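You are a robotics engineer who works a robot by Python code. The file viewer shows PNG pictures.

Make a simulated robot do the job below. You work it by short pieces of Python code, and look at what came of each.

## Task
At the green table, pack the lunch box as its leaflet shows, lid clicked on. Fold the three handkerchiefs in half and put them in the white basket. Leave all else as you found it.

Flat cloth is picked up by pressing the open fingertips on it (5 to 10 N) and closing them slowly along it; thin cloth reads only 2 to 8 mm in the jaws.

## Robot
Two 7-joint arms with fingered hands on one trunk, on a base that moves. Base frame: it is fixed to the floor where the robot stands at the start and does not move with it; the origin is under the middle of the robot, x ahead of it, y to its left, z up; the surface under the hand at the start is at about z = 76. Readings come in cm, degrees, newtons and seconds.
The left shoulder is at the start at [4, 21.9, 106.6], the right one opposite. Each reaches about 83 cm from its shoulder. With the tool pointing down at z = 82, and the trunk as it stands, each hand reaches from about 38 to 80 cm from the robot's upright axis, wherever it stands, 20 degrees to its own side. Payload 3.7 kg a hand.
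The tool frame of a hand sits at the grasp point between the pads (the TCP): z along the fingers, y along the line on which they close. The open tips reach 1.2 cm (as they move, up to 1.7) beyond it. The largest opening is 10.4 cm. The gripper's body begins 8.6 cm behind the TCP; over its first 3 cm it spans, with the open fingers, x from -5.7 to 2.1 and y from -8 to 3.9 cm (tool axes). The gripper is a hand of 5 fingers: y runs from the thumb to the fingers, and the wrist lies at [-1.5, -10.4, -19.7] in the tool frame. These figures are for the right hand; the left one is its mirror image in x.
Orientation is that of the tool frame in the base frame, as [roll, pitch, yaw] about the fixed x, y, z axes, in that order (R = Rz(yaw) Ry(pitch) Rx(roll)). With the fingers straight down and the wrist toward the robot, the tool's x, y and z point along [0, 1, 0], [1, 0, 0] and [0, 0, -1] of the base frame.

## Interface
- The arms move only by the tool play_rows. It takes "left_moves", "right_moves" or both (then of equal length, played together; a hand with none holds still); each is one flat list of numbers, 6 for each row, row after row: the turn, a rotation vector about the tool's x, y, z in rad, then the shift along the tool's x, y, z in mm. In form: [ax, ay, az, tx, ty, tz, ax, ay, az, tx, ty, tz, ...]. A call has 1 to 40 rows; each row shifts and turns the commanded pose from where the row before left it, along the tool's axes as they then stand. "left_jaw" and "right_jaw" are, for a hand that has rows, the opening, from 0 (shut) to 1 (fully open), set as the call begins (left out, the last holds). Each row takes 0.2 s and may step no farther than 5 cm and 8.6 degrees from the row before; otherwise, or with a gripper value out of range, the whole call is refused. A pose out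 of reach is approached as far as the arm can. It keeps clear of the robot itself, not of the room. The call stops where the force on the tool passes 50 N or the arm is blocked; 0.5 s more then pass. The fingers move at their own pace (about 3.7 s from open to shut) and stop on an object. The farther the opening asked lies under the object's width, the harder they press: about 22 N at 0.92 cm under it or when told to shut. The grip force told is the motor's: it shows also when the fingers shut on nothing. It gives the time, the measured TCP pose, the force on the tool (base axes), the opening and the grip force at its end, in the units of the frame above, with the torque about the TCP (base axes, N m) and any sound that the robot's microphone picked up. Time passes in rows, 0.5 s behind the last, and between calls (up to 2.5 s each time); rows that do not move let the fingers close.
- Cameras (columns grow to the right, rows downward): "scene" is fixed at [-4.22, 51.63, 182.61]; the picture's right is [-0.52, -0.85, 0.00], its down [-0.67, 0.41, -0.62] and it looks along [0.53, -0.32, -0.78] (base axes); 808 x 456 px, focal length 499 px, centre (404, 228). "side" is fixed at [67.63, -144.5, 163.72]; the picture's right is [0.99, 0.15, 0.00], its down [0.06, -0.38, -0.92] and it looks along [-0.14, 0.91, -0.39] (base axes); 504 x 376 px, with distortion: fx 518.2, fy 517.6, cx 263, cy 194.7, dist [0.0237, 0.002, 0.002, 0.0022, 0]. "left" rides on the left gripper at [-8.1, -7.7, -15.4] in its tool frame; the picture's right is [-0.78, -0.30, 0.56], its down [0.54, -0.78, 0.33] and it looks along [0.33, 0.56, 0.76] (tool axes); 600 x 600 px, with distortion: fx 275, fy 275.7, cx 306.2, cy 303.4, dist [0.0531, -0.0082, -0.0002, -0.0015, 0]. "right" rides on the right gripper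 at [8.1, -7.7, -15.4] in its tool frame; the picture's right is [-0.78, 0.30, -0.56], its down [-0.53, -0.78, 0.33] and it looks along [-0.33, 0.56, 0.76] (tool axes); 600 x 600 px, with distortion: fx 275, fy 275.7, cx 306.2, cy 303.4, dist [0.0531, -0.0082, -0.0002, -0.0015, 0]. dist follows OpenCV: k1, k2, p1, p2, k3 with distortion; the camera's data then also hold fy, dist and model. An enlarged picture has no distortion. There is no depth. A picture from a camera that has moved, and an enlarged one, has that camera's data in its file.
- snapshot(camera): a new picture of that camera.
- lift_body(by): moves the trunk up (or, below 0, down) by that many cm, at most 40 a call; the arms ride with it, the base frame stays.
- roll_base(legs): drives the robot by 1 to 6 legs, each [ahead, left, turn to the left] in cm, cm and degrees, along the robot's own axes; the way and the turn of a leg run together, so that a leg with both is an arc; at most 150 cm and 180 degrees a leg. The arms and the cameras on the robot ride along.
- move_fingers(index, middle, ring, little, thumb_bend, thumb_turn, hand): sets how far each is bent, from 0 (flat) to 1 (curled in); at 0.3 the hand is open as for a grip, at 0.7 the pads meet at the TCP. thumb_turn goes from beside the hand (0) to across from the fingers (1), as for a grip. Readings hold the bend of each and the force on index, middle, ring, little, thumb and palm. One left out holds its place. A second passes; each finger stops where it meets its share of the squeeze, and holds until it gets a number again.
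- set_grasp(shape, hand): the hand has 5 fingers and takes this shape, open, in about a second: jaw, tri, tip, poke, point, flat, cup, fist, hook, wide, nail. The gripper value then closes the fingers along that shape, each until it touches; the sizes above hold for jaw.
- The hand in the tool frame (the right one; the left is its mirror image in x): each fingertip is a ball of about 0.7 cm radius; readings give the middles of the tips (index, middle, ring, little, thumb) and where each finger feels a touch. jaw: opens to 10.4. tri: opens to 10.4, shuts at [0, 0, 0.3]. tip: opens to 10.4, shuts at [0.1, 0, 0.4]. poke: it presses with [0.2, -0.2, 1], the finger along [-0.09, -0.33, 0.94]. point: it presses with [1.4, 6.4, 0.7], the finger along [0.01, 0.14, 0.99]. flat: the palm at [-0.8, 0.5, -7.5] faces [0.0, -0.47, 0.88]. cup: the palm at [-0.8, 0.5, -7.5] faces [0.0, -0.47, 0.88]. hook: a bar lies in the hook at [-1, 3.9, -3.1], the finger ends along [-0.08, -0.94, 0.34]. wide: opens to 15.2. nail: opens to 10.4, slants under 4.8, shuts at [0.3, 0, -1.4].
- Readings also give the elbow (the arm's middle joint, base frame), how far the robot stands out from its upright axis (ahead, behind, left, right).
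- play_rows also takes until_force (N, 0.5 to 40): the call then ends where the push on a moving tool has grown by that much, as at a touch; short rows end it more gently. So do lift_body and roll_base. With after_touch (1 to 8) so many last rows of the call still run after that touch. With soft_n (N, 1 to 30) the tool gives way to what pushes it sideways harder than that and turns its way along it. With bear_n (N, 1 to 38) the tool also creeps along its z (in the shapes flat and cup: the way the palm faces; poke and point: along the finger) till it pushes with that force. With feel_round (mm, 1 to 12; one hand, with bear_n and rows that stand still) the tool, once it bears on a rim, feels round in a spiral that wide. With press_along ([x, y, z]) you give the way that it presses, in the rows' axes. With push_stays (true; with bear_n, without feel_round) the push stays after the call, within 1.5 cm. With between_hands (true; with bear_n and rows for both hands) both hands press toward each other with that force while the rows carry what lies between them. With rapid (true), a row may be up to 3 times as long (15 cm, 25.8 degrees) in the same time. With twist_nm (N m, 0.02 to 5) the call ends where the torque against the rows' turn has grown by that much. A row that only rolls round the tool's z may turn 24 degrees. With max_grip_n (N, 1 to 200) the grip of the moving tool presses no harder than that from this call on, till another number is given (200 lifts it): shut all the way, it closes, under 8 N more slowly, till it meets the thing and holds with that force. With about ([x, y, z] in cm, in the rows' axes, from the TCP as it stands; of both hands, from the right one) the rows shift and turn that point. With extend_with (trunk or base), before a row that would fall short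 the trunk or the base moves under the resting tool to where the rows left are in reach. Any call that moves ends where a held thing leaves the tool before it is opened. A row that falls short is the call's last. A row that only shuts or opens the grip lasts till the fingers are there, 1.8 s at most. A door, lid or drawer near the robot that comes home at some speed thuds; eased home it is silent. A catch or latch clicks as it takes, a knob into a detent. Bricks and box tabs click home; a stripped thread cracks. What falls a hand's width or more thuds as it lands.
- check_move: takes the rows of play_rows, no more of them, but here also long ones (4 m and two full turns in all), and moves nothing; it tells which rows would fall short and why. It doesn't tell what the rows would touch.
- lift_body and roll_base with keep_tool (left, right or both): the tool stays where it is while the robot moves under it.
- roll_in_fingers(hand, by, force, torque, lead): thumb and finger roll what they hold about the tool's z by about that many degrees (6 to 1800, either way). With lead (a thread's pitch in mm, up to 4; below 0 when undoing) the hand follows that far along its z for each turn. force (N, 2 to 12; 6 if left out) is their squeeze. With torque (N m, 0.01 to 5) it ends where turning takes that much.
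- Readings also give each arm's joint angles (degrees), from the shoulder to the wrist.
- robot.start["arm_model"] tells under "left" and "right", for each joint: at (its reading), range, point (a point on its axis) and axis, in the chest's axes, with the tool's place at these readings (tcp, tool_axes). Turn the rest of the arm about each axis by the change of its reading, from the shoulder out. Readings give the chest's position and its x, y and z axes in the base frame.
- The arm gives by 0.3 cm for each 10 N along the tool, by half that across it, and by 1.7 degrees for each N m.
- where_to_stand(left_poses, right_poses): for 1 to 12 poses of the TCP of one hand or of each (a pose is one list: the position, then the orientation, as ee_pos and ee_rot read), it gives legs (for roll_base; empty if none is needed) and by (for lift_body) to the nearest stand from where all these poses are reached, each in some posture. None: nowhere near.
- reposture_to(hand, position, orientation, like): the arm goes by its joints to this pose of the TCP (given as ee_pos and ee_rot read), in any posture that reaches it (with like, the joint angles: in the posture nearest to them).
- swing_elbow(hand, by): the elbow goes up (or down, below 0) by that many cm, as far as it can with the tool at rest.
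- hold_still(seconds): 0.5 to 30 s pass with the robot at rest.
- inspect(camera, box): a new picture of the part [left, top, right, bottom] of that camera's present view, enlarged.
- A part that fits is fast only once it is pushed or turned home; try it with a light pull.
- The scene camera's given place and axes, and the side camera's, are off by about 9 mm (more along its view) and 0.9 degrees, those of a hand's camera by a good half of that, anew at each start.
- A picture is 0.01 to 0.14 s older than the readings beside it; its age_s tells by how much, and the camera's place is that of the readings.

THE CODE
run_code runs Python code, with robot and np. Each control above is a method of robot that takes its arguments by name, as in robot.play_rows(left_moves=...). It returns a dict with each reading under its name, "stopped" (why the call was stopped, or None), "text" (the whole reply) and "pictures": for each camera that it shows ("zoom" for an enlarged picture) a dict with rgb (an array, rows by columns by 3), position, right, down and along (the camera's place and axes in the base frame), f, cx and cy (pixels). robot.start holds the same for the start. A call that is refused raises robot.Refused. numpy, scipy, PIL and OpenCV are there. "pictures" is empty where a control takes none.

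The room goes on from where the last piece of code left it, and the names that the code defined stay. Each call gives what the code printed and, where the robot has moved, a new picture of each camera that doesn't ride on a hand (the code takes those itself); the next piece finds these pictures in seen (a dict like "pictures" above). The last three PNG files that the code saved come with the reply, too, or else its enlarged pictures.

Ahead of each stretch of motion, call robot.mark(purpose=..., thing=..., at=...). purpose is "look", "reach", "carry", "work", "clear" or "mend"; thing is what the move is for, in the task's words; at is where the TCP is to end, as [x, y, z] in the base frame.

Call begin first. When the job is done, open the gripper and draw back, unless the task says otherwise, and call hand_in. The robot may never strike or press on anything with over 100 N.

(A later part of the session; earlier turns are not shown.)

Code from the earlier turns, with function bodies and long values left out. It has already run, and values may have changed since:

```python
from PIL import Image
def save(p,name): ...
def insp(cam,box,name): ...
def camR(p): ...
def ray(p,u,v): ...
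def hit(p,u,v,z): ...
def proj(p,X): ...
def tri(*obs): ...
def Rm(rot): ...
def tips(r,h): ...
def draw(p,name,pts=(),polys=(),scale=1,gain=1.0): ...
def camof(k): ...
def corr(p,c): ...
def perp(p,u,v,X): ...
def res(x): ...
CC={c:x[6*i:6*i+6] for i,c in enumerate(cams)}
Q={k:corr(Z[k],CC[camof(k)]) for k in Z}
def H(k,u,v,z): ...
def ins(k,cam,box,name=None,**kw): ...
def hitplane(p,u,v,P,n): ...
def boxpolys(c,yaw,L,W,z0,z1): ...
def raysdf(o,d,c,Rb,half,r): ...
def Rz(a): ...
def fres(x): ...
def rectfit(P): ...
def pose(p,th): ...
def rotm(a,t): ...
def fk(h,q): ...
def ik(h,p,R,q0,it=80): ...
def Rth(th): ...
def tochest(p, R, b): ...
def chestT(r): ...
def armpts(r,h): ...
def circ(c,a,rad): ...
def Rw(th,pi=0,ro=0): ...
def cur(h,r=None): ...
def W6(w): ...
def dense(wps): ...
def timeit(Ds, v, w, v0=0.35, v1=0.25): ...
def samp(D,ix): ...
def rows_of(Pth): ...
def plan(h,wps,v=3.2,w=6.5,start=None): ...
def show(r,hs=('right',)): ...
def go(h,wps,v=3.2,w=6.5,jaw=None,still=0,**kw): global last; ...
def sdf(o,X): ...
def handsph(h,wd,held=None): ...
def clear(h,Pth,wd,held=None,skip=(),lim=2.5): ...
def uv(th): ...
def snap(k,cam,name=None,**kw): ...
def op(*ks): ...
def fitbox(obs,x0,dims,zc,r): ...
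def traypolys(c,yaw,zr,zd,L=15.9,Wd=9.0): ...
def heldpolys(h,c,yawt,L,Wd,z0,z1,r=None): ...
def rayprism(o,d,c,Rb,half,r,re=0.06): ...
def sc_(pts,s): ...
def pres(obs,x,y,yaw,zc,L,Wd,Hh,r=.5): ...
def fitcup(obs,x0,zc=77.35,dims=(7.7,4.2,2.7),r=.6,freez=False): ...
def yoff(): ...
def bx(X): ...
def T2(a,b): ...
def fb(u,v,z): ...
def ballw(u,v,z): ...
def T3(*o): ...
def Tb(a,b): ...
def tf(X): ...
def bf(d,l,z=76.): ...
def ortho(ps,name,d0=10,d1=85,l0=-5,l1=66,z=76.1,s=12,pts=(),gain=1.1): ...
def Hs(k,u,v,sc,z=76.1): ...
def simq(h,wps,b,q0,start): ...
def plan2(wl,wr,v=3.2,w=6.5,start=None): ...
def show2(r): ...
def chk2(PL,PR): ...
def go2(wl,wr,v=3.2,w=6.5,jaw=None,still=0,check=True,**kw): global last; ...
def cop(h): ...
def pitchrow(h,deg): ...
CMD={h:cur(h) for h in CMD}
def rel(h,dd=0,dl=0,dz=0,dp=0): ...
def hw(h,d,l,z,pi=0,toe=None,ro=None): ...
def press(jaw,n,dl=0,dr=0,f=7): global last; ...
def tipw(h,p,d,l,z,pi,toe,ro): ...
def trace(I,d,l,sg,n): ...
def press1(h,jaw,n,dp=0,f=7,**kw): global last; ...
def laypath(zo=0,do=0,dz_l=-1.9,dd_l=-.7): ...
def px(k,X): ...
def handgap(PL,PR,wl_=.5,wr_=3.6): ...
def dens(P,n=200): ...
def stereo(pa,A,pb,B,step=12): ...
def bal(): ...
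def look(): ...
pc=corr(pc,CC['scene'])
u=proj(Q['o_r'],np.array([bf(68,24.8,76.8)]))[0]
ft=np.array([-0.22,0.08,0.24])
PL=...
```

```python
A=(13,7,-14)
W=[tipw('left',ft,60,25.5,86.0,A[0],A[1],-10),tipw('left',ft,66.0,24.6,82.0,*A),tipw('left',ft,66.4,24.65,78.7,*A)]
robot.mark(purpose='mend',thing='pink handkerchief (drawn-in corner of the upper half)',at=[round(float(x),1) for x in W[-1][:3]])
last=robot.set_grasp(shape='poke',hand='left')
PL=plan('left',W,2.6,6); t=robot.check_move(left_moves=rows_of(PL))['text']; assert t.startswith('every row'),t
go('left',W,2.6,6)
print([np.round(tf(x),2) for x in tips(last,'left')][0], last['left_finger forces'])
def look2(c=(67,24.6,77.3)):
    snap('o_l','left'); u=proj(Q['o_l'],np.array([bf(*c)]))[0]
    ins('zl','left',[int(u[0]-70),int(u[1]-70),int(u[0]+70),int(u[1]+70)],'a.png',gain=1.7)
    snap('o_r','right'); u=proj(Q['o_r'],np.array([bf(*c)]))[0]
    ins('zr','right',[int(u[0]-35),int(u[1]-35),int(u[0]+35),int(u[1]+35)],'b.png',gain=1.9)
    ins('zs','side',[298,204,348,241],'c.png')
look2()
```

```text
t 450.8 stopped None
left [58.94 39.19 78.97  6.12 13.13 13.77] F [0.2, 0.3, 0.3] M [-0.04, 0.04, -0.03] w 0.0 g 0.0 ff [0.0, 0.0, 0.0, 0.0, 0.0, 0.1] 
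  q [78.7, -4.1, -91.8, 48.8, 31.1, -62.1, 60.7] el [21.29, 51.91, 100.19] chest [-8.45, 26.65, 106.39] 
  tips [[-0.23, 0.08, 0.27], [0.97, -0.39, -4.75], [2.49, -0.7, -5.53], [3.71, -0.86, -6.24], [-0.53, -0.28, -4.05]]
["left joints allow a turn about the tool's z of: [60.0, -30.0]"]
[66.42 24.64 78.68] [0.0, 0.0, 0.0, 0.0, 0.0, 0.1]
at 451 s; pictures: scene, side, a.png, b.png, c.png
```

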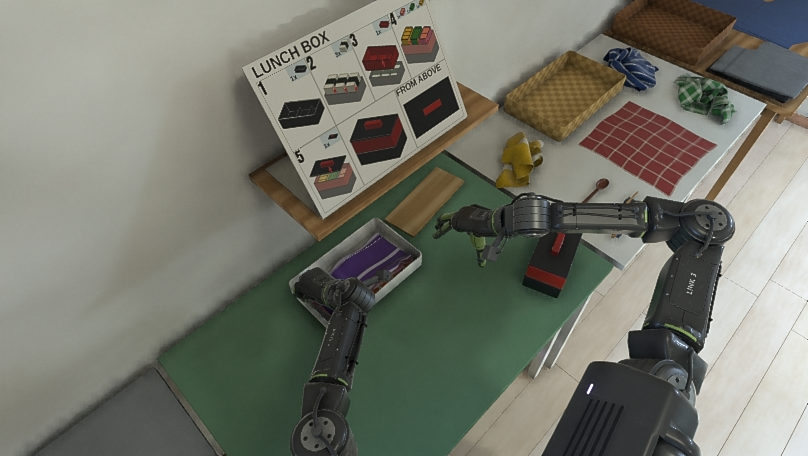

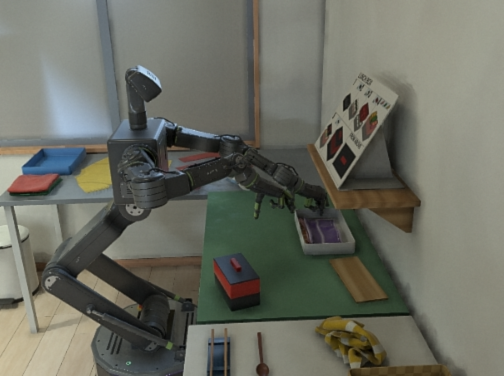

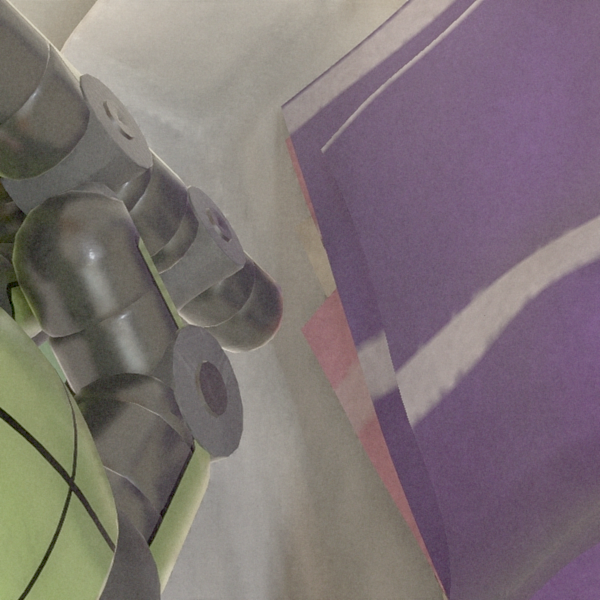

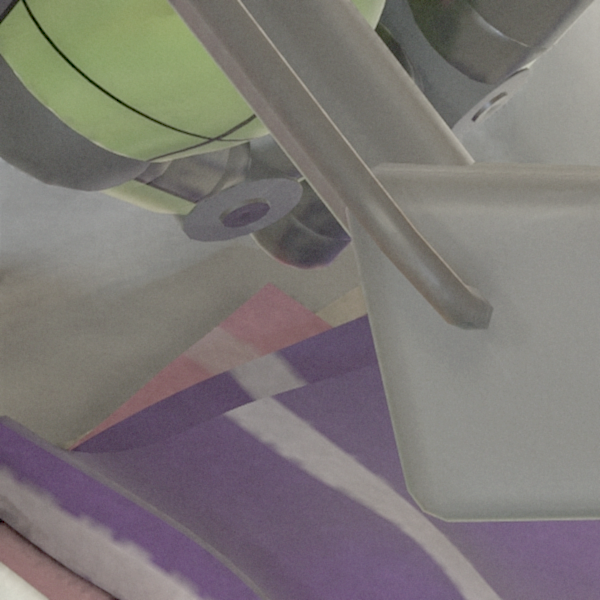

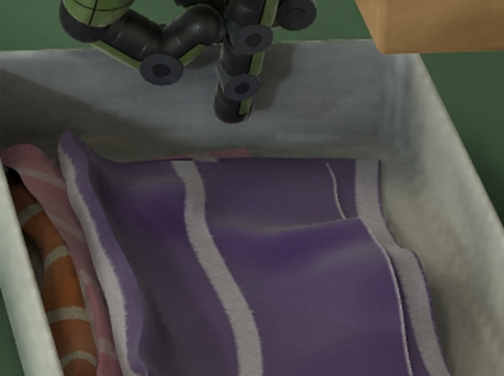

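```python
T,e=tri((Q['zl'],244,311),(Q['zr'],303,226)); C,e2=tri((Q['zl'],302,330),(Q['zr'],271,282)); print(np.round(tf(T),2),e,np.round(tf(C),2),e2)
T,e=tri((Q['zl'],244,311),(Q['zr'],303,226),(Q['zs'],233,106)); C,e2=tri((Q['zl'],302,330),(Q['zr'],271,282),(Q['zs'],249,151)); print(np.round(tf(T),2),e,np.round(tf(C),2),e2)
C,e2=tri((Q['zl'],302,330),(Q['pl2'],298,356)); print(np.round(tf(C),2),e2)
Tt=tips(last,'left')[0]; print(proj(Q['zl'],np.array([Tt])),proj(Q['zr'],np.array([Tt])),proj(Q['zs'],np.array([Tt])))
for z in (77.0,77.3):
    for nm,a in [('corner',(302,330)),('purple edge',(338,291)),('purple edge2',(356,346)),('pink edge',(333,389))]:
        o,dv=ray(Q['zl'],*a); print(z,nm,np.round(tf(o+dv*(z-o[2])/dv[2]),2))
```

```text
[66.17 24.33 79.16] [0.16 0.16] [67.15 25.22 76.94] [0.17 0.17]
[66.46 24.54 78.94] [0.2  0.14 0.06] [67.36 25.38 76.7 ] [0.15 0.19 0.04]
[67.09 25.14 76.9 ] [0.08 0.08]
[[244.24 312.34]] [[286.78 243.01]] [[230.33 112.41]]
77.0 corner [66.89 25.   77.  ]
77.0 purple edge [66.97 24.02 77.  ]
77.0 purple edge2 [65.85 24.03 77.  ]
77.0 pink edge [65.52 24.74 77.  ]
77.3 corner [66.61 24.75 77.3 ]
77.3 purple edge [66.69 23.8  77.3 ]
77.3 purple edge2 [65.6  23.81 77.3 ]
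77.3 pink edge [65.27 24.5  77.3 ]
at 451 s; pictures: none, as the robot has not moved
```

```python
go('left',[rel('left',0.12,0.08,-1.3)],0.8,6)
print([np.round(tf(x),2) for x in tips(last,'left')][0], last['left_finger forces'])
if last['left_ft_force'][2]<1.0:
    go('left',[],still=4,bear_n=1.5)
    print([np.round(tf(x),2) for x in tips(last,'left')][0], last['left_finger forces'])
look2()
```

```text
t 452.1 stopped None
left [59.06 39.26 77.73  6.12 13.13 13.77] F [0.1, 0.1, 0.1] M [-0.02, 0.02, -0.01] w 0.0 g 0.1 ff [0.1, 0.1, 0.1, 0.0, 0.0, 0.0] 
  q [77.4, -4.8, -92.1, 47.0, 30.2, -60.6, 60.9] el [21.2, 51.5, 99.49] chest [-8.45, 26.65, 106.39] 
  tips [[-0.23, 0.08, 0.27], [0.97, -0.39, -4.75], [2.49, -0.7, -5.53], [3.71, -0.86, -6.24], [-0.53, -0.28, -4.05]]
["left joints allow a turn about the tool's z of: [60.0, -30.0]"]
[66.55 24.68 77.44] [0.1, 0.1, 0.1, 0.0, 0.0, 0.0]
t 453.5 stopped None
left [59.02 39.34 77.52  6.22 13.13 13.77] F [0.0, 0.3, 0.3] M [-0.05, 0.02, -0.04] w 0.0 g 0.1 ff [0.0, 0.1, 0.1, 0.1, 0.1, 0.1] 
  q [77.2, -4.7, -92.1, 46.9, 30.0, -60.4, 61.1] el [21.09, 51.5, 99.39] chest [-8.45, 26.65, 106.39] 
  tips [[-0.23, 0.08, 0.27], [0.97, -0.39, -4.75], [2.49, -0.7, -5.53], [3.71, -0.86, -6.24], [-0.53, -0.28, -4.05]]
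["left joints allow a turn about the tool's z of: [60.0, -30.0]"]
[66.53 24.76 77.23] [0.0, 0.1, 0.1, 0.1, 0.1, 0.1]
at 453 s; pictures: scene, side, a.png, b.png, c.png
```

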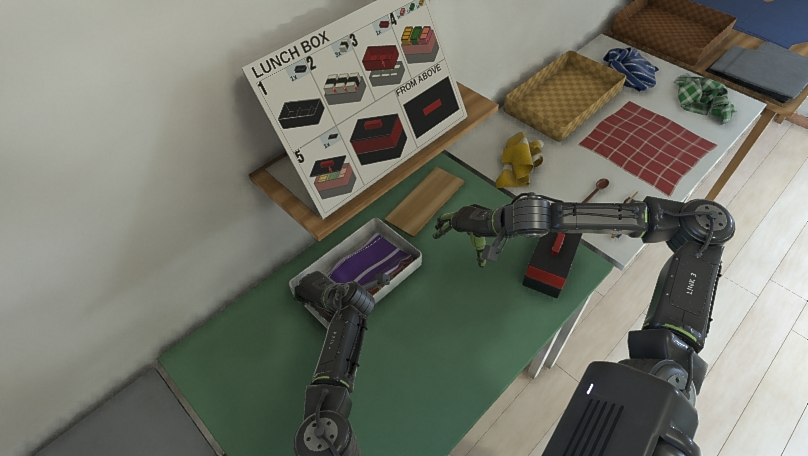

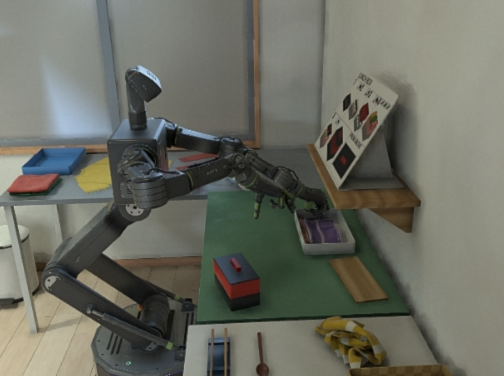

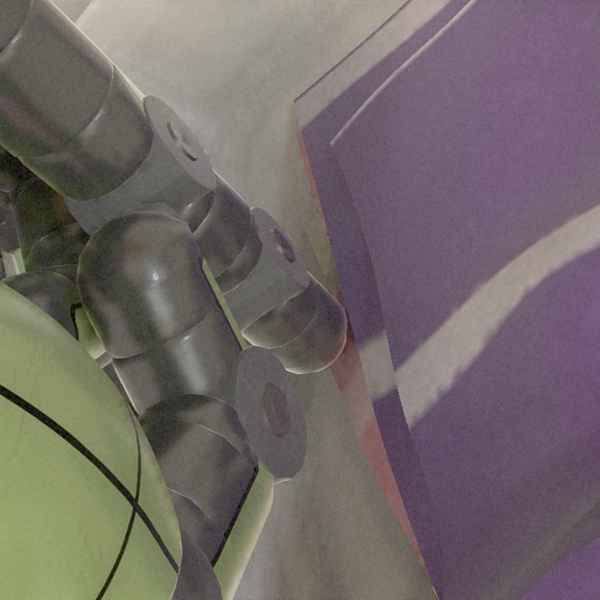

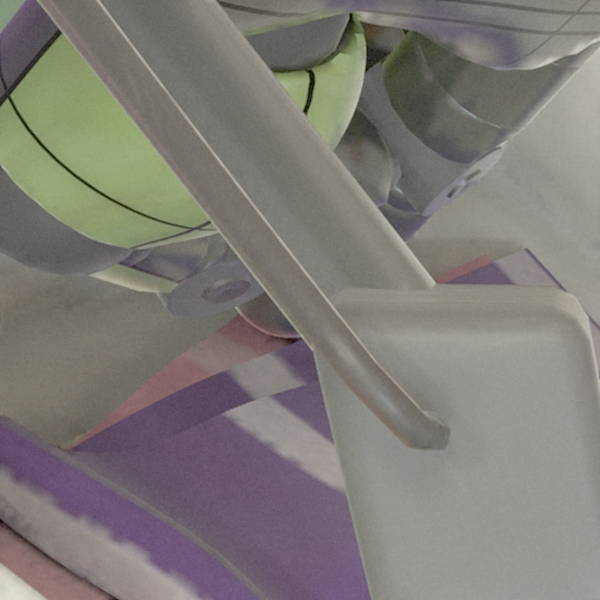

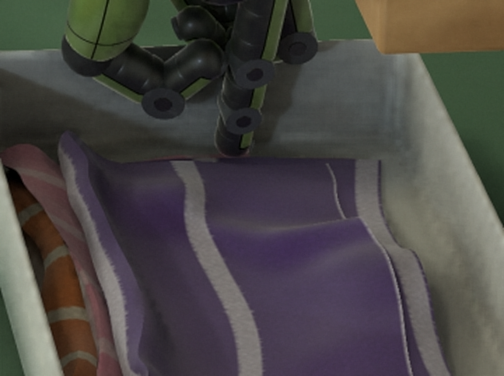

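```python
CMD['left']=cur('left')
tgt=rel('left',1.3,0.05,0)
robot.mark(purpose='mend',thing='pink handkerchief (smooth the upper half out to the edge)',at=[round(float(x),1) for x in rel('left',3.0,0,0)[:3]])
P=plan('left',[tgt],0.4,6)
last=robot.play_rows(left_moves=[0.]*6*3+rows_of(P),bear_n=1.5); CMD['left']=cur('left'); show(last,('left',))
print([np.round(tf(x),2) for x in tips(last,'left')][0], last['left_finger forces'])
look2()
```

```text
t 455.5 stopped None
left [60.17 39.81 77.2   6.22 13.13 13.77] F [-1.5, 0.7, 2.9] M [-0.07, 0.03, -0.07] w 0.0 g 0.1 ff [0.1, 0.0, 0.0, 0.0, 0.1, 0.1] 
  q [76.8, -7.2, -91.5, 40.2, 30.7, -57.0, 58.3] el [21.22, 50.09, 99.28] chest [-8.53, 26.67, 106.38] 
  tips [[-0.27, -0.17, 0.25], [0.97, -0.39, -4.75], [2.49, -0.7, -5.53], [3.71, -0.86, -6.24], [-0.53, -0.28, -4.05]]
["left joints allow a turn about the tool's z of: [40.0, -20.0]"]
[67.51 24.95 76.86] [0.1, 0.0, 0.0, 0.0, 0.1, 0.1]
at 456 s; pictures: scene, side, a.png, b.png, c.png
```

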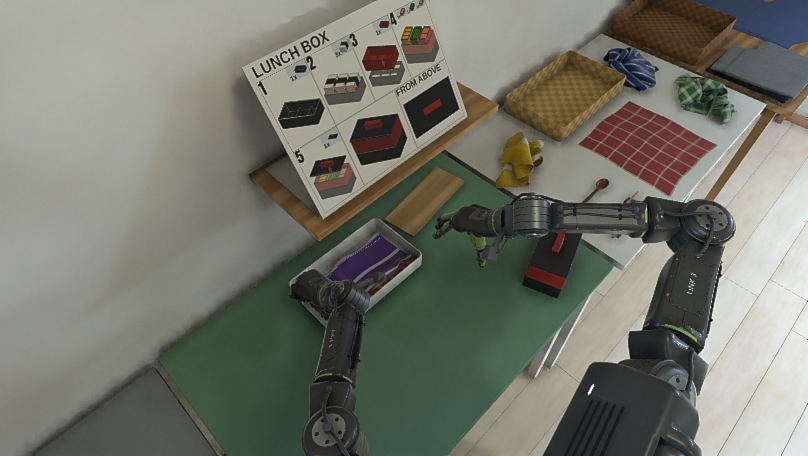

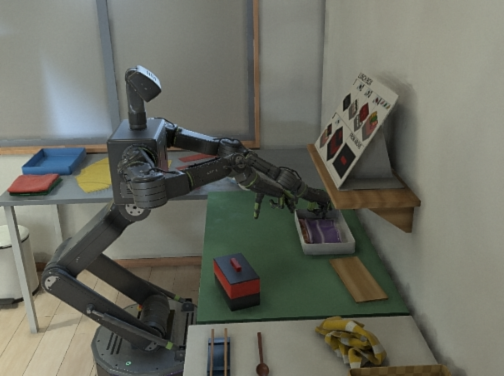

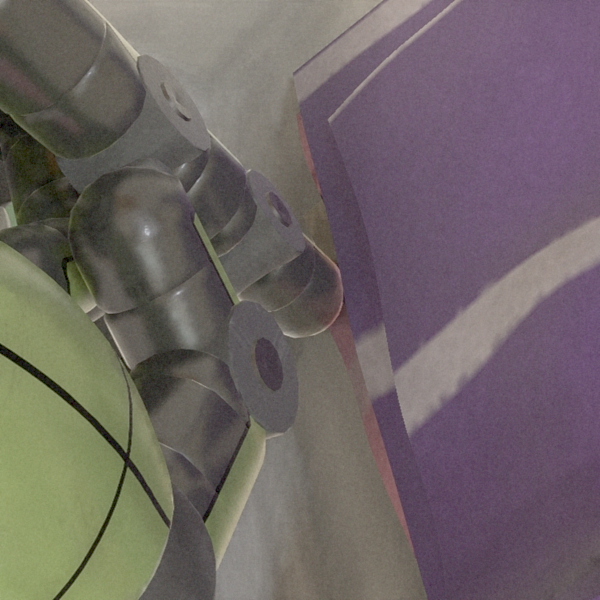

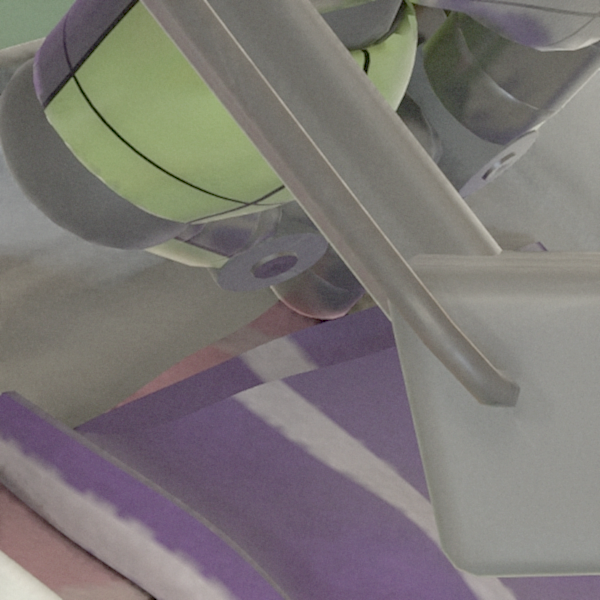

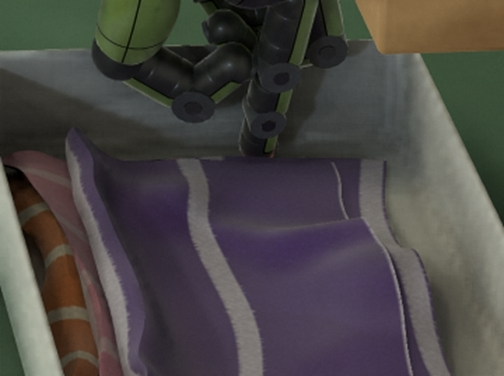

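```python
def onz(k,u,v,z):
    o,dv=ray(Q[k],u,v); return np.round(tf(o+dv*(z-o[2])/dv[2]),2)
print('pink bottom',onz('zl',298,110,76.7),'purple bottom',onz('zl',292,74,76.9),'purple top',onz('zl',328,120,77.0))
go('left',[rel('left',1.6,-0.05,0.0)],0.45,6)
print([np.round(tf(x),2) for x in tips(last,'left')][0], last['left_finger forces'])
look2((68,24.6,77.3))
```

```text
pink bottom [71.16 24.12 76.7 ] purple bottom [71.75 23.85 76.9 ] purple top [69.98 23.31 77.  ]
t 457.2 stopped None
left [61.82 40.11 77.15  6.22 13.13 13.77] F [-1.2, 0.3, 2.1] M [-0.07, -0.02, -0.05] w 0.0 g 0.0 ff [2.2, 0.0, 0.1, 0.1, 0.1, 0.0] 
  q [76.7, -12.3, -90.1, 28.2, 32.6, -51.5, 53.0] el [21.2, 47.31, 99.4] chest [-8.5, 26.64, 106.38] 
  tips [[-0.14, 0.51, 0.4], [0.97, -0.39, -4.75], [2.49, -0.7, -5.53], [3.71, -0.86, -6.24], [-0.53, -0.28, -4.05]]
["left joints allow a turn about the tool's z of: [30.0, -10.0]"]
[69.89 24.94 76.86] [2.2, 0.0, 0.1, 0.1, 0.1, 0.0]
at 457 s; pictures: scene, side, a.png, b.png, c.png
```

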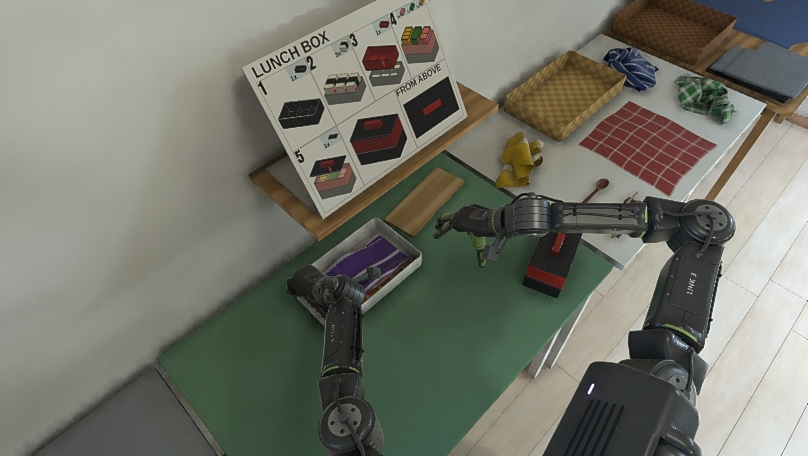

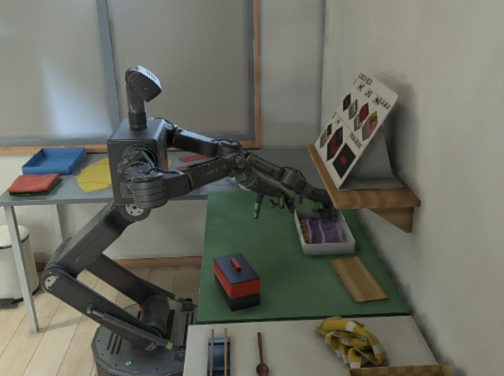

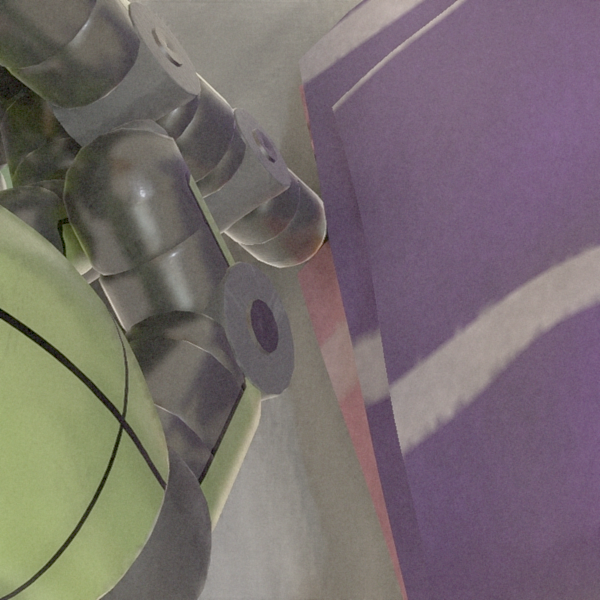

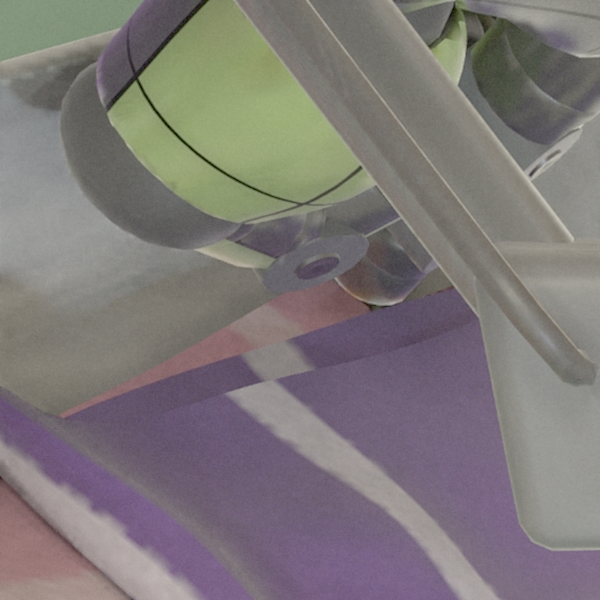

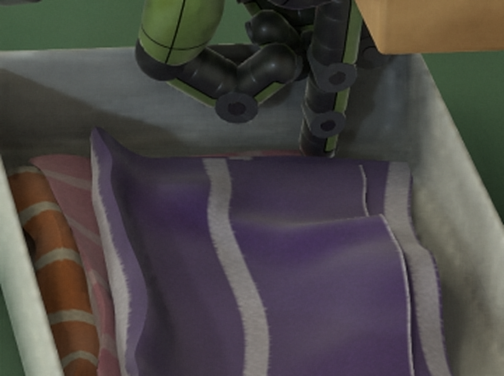

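```python
print('pink top',onz('zl',301,270,76.9),onz('zr',330,281,77.2),'pink bottom',onz('zl',303,88,76.7),'purple bottom',onz('zl',301,62,76.9),'purple top',onz('zl',334,107,77.0))
ins('o_c2','scene',[280,210,440,345],'c.png')
ortho([Q['o_c2']],'a.png',52,78,-5,31,80.4,22)
ortho([Q['o_c']],'b.png',52,78,-5,31,80.4,22)
```

```text
pink top [68.93 24.79 76.9 ] [68.95 24.85 77.2 ] pink bottom [72.24 23.87 76.7 ] purple bottom [72.52 23.58 76.9 ] purple top [70.93 23.13 77.  ]
at 457 s; pictures: c.png, a.png, b.png
```

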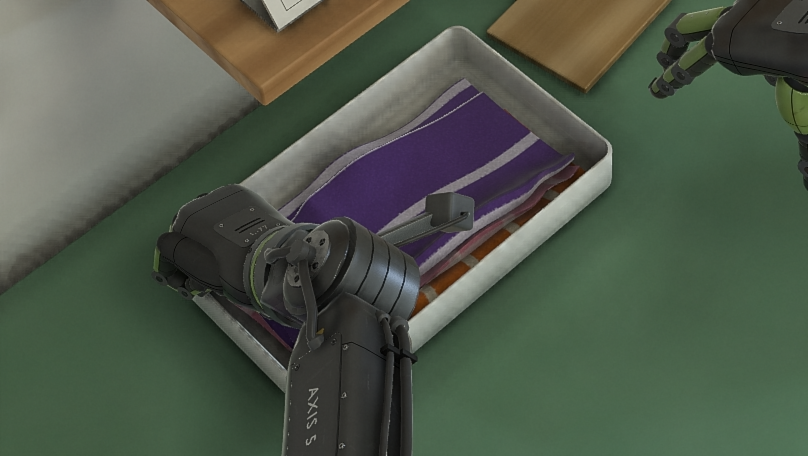

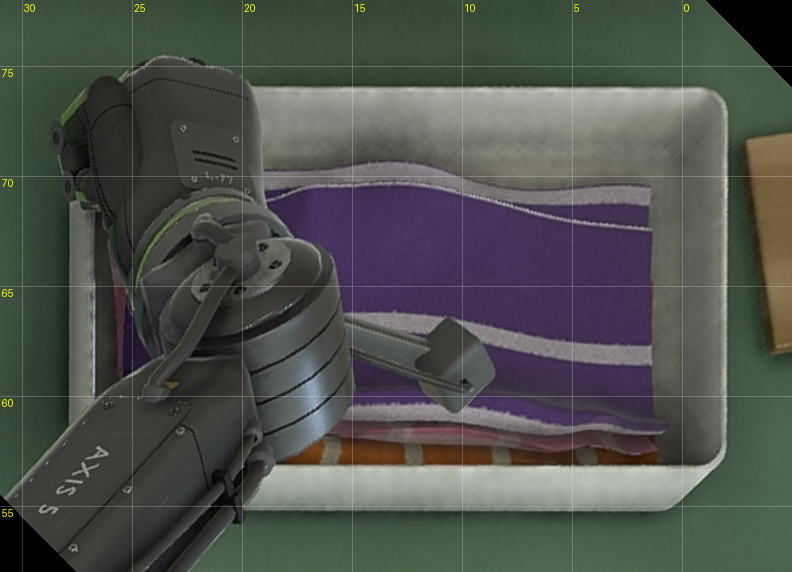

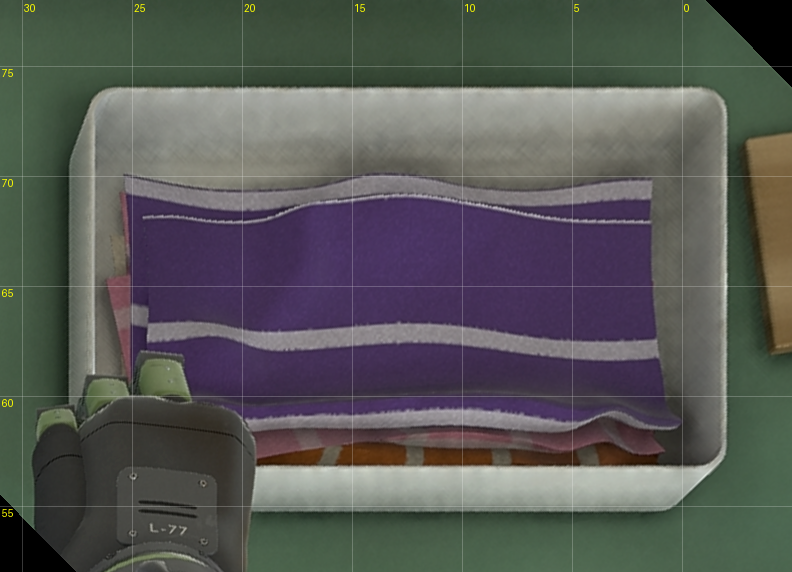

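```python
CMD['left']=cur('left')
W=[rel('left',-0.05,-0.1,1.8),rel('left',-2.6,-0.4,5.8),hw('left',57,27,89,11,7,-6),hw('left',45,31,93,8,7,2)]
PL=plan('left',W,2.6,6); t=robot.check_move(left_moves=rows_of(PL))['text']; assert t.startswith('every row'),t
clear('left',PL,0,skip=('basket','table'),lim=6)
robot.mark(purpose='clear',thing='handkerchiefs in the white basket',at=[round(float(x),1) for x in W[-1][:3]])
go('left',W,2.6,6)
last=robot.set_grasp(shape='jaw',hand='left'); show2(last)
ins('o_c3','scene',[280,210,440,345])
ortho([Q['o_c3']],'a.png',52,78,-5,31,77.0,22,gain=1.3)
snap('o_l','left'); u=proj(Q['o_l'],np.array([bf(66,20,76.8)]))[0]
ins('pl','left',[int(u[0]-60),int(u[1]-60),int(u[0]+60),int(u[1]+60)],'b.png',gain=1.6)
ins('zs','side',[290,200,365,260],'c.png')
```

```text
14 rows {'shelf': (5.32, 'sph9', 'row7.0')}
t 460.6 stopped None
left [36.74 40.41 92.99  6.02  8.   -1.62] F [0.1, 0.4, -0.1] M [-0.05, 0.0, -0.04] w 0.0 g 0.1 ff [0.0, 0.0, 0.0, 0.0, 0.0, 0.1] 
  q [85.2, 28.3, -75.1, 119.3, 47.8, -93.5, 77.3] el [15.32, 68.59, 104.4] chest [-8.53, 26.73, 106.24] 
  tips [[-0.27, -0.13, 0.28], [0.97, -0.39, -4.75], [2.49, -0.7, -5.53], [3.71, -0.86, -6.24], [-0.53, -0.28, -4.05]]
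["left joints allow a turn about the tool's z of: [230.0, -130.0]"]
t 461.5 stopped None []
left [44.95 31.04 92.99] [-7.18  8.   -1.62] F [0.1, 0.3, 0.0] w 9.86 g 0.0 ff [0.0, 0.0, 0.0, 0.0, 0.0, 0.0] el [ 30.  63. 104.] q [ 85.  28. -75. 119.  48. -93.  77.] 
   tips [[-0.48, 5.37, 0.45], [1.15, 5.69, 0.49], [0.01, -5.73, 0.33]]
right [46.   -2.07 92.9 ] [7.06 7.7  1.82] F [0.1, 0.2, -0.4] w 9.83 g 0.1 ff [0.0, 0.0, 0.1, 0.1, 0.0, 0.1] el [ 10. -24. 111.] q [ 123.   75. -118.  120.   70.  -54.   46.] 
   tips [[0.85, 5.83, 0.3], [-0.83, 5.75, 0.4], [-0.03, -5.93, 0.25]]
at 462 s; pictures: scene, side, a.png, b.png, c.png
```

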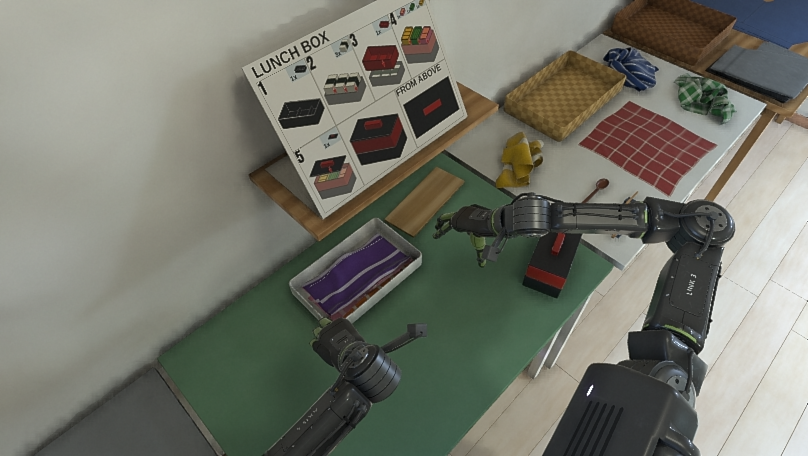

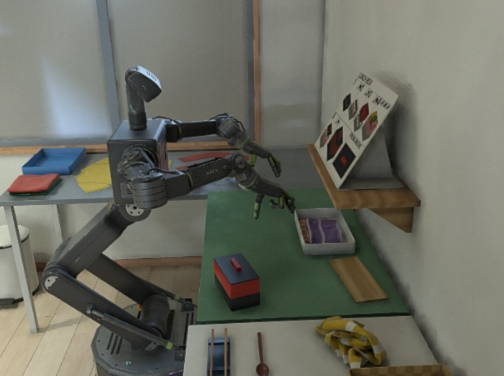

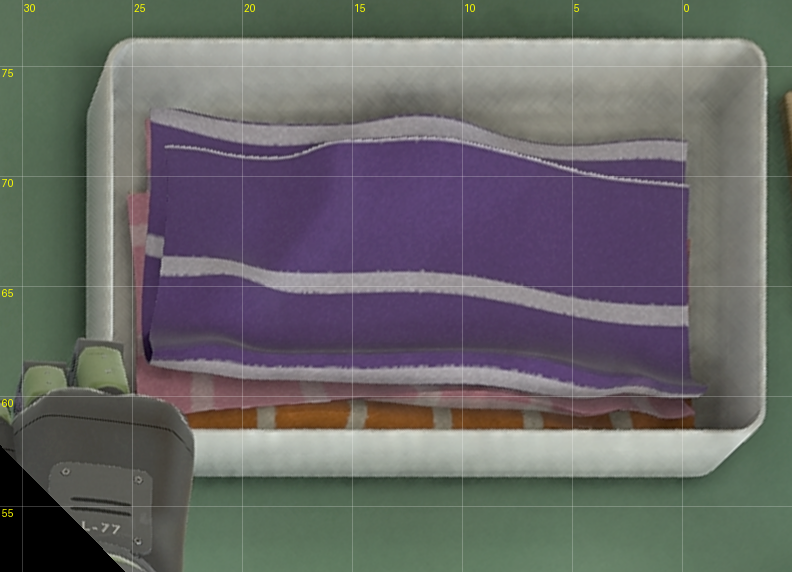

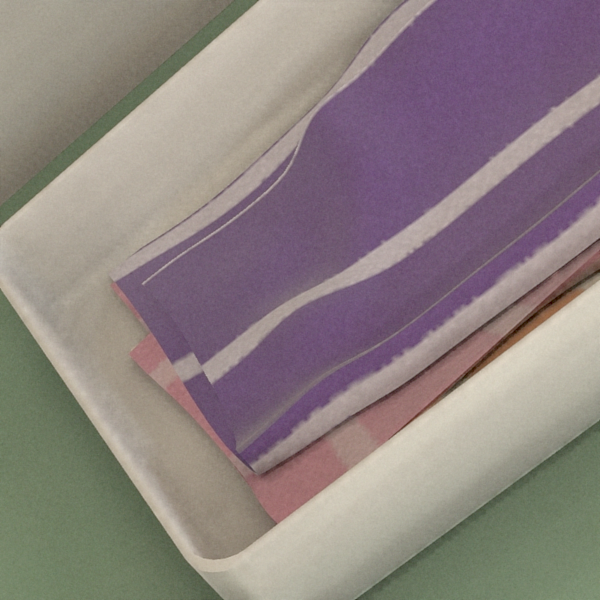

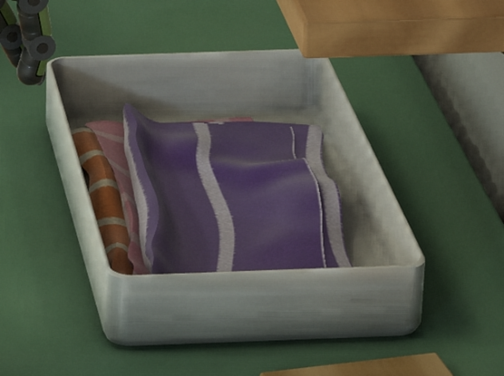

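```python
a=np.asarray(robot.start['pictures']['scene']['rgb']).astype(np.uint8); b=np.asarray(robot.snapshot(camera='scene')['pictures']['scene']['rgb']).astype(np.uint8)
Image.fromarray(np.vstack([a,b])).save('a.png')
a=np.asarray(robot.start['pictures']['side']['rgb']).astype(np.uint8); b=np.asarray(robot.snapshot(camera='side')['pictures']['side']['rgb']).astype(np.uint8)
Image.fromarray(np.hstack([a,b])).save('b.png')
ins('bx','side',[195,242,285,315],'c.png',gain=1.5)
```

```text
at 462 s; pictures: a.png, b.png, c.png
```

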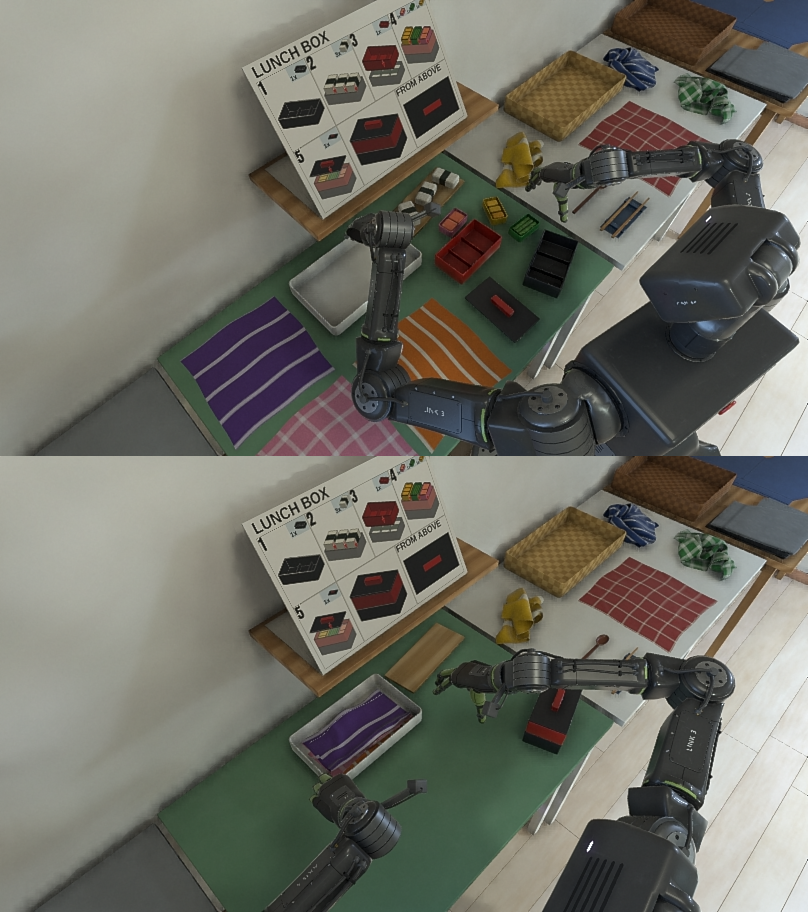

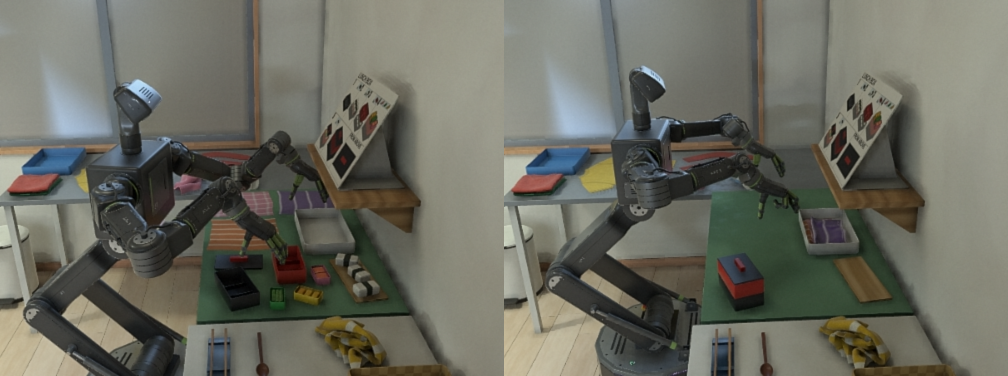

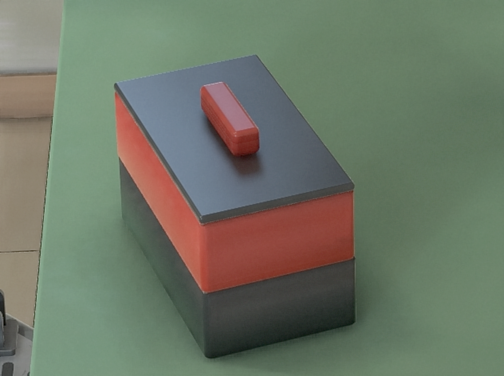

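Request:
hand_in()

```text
Handed in.
```

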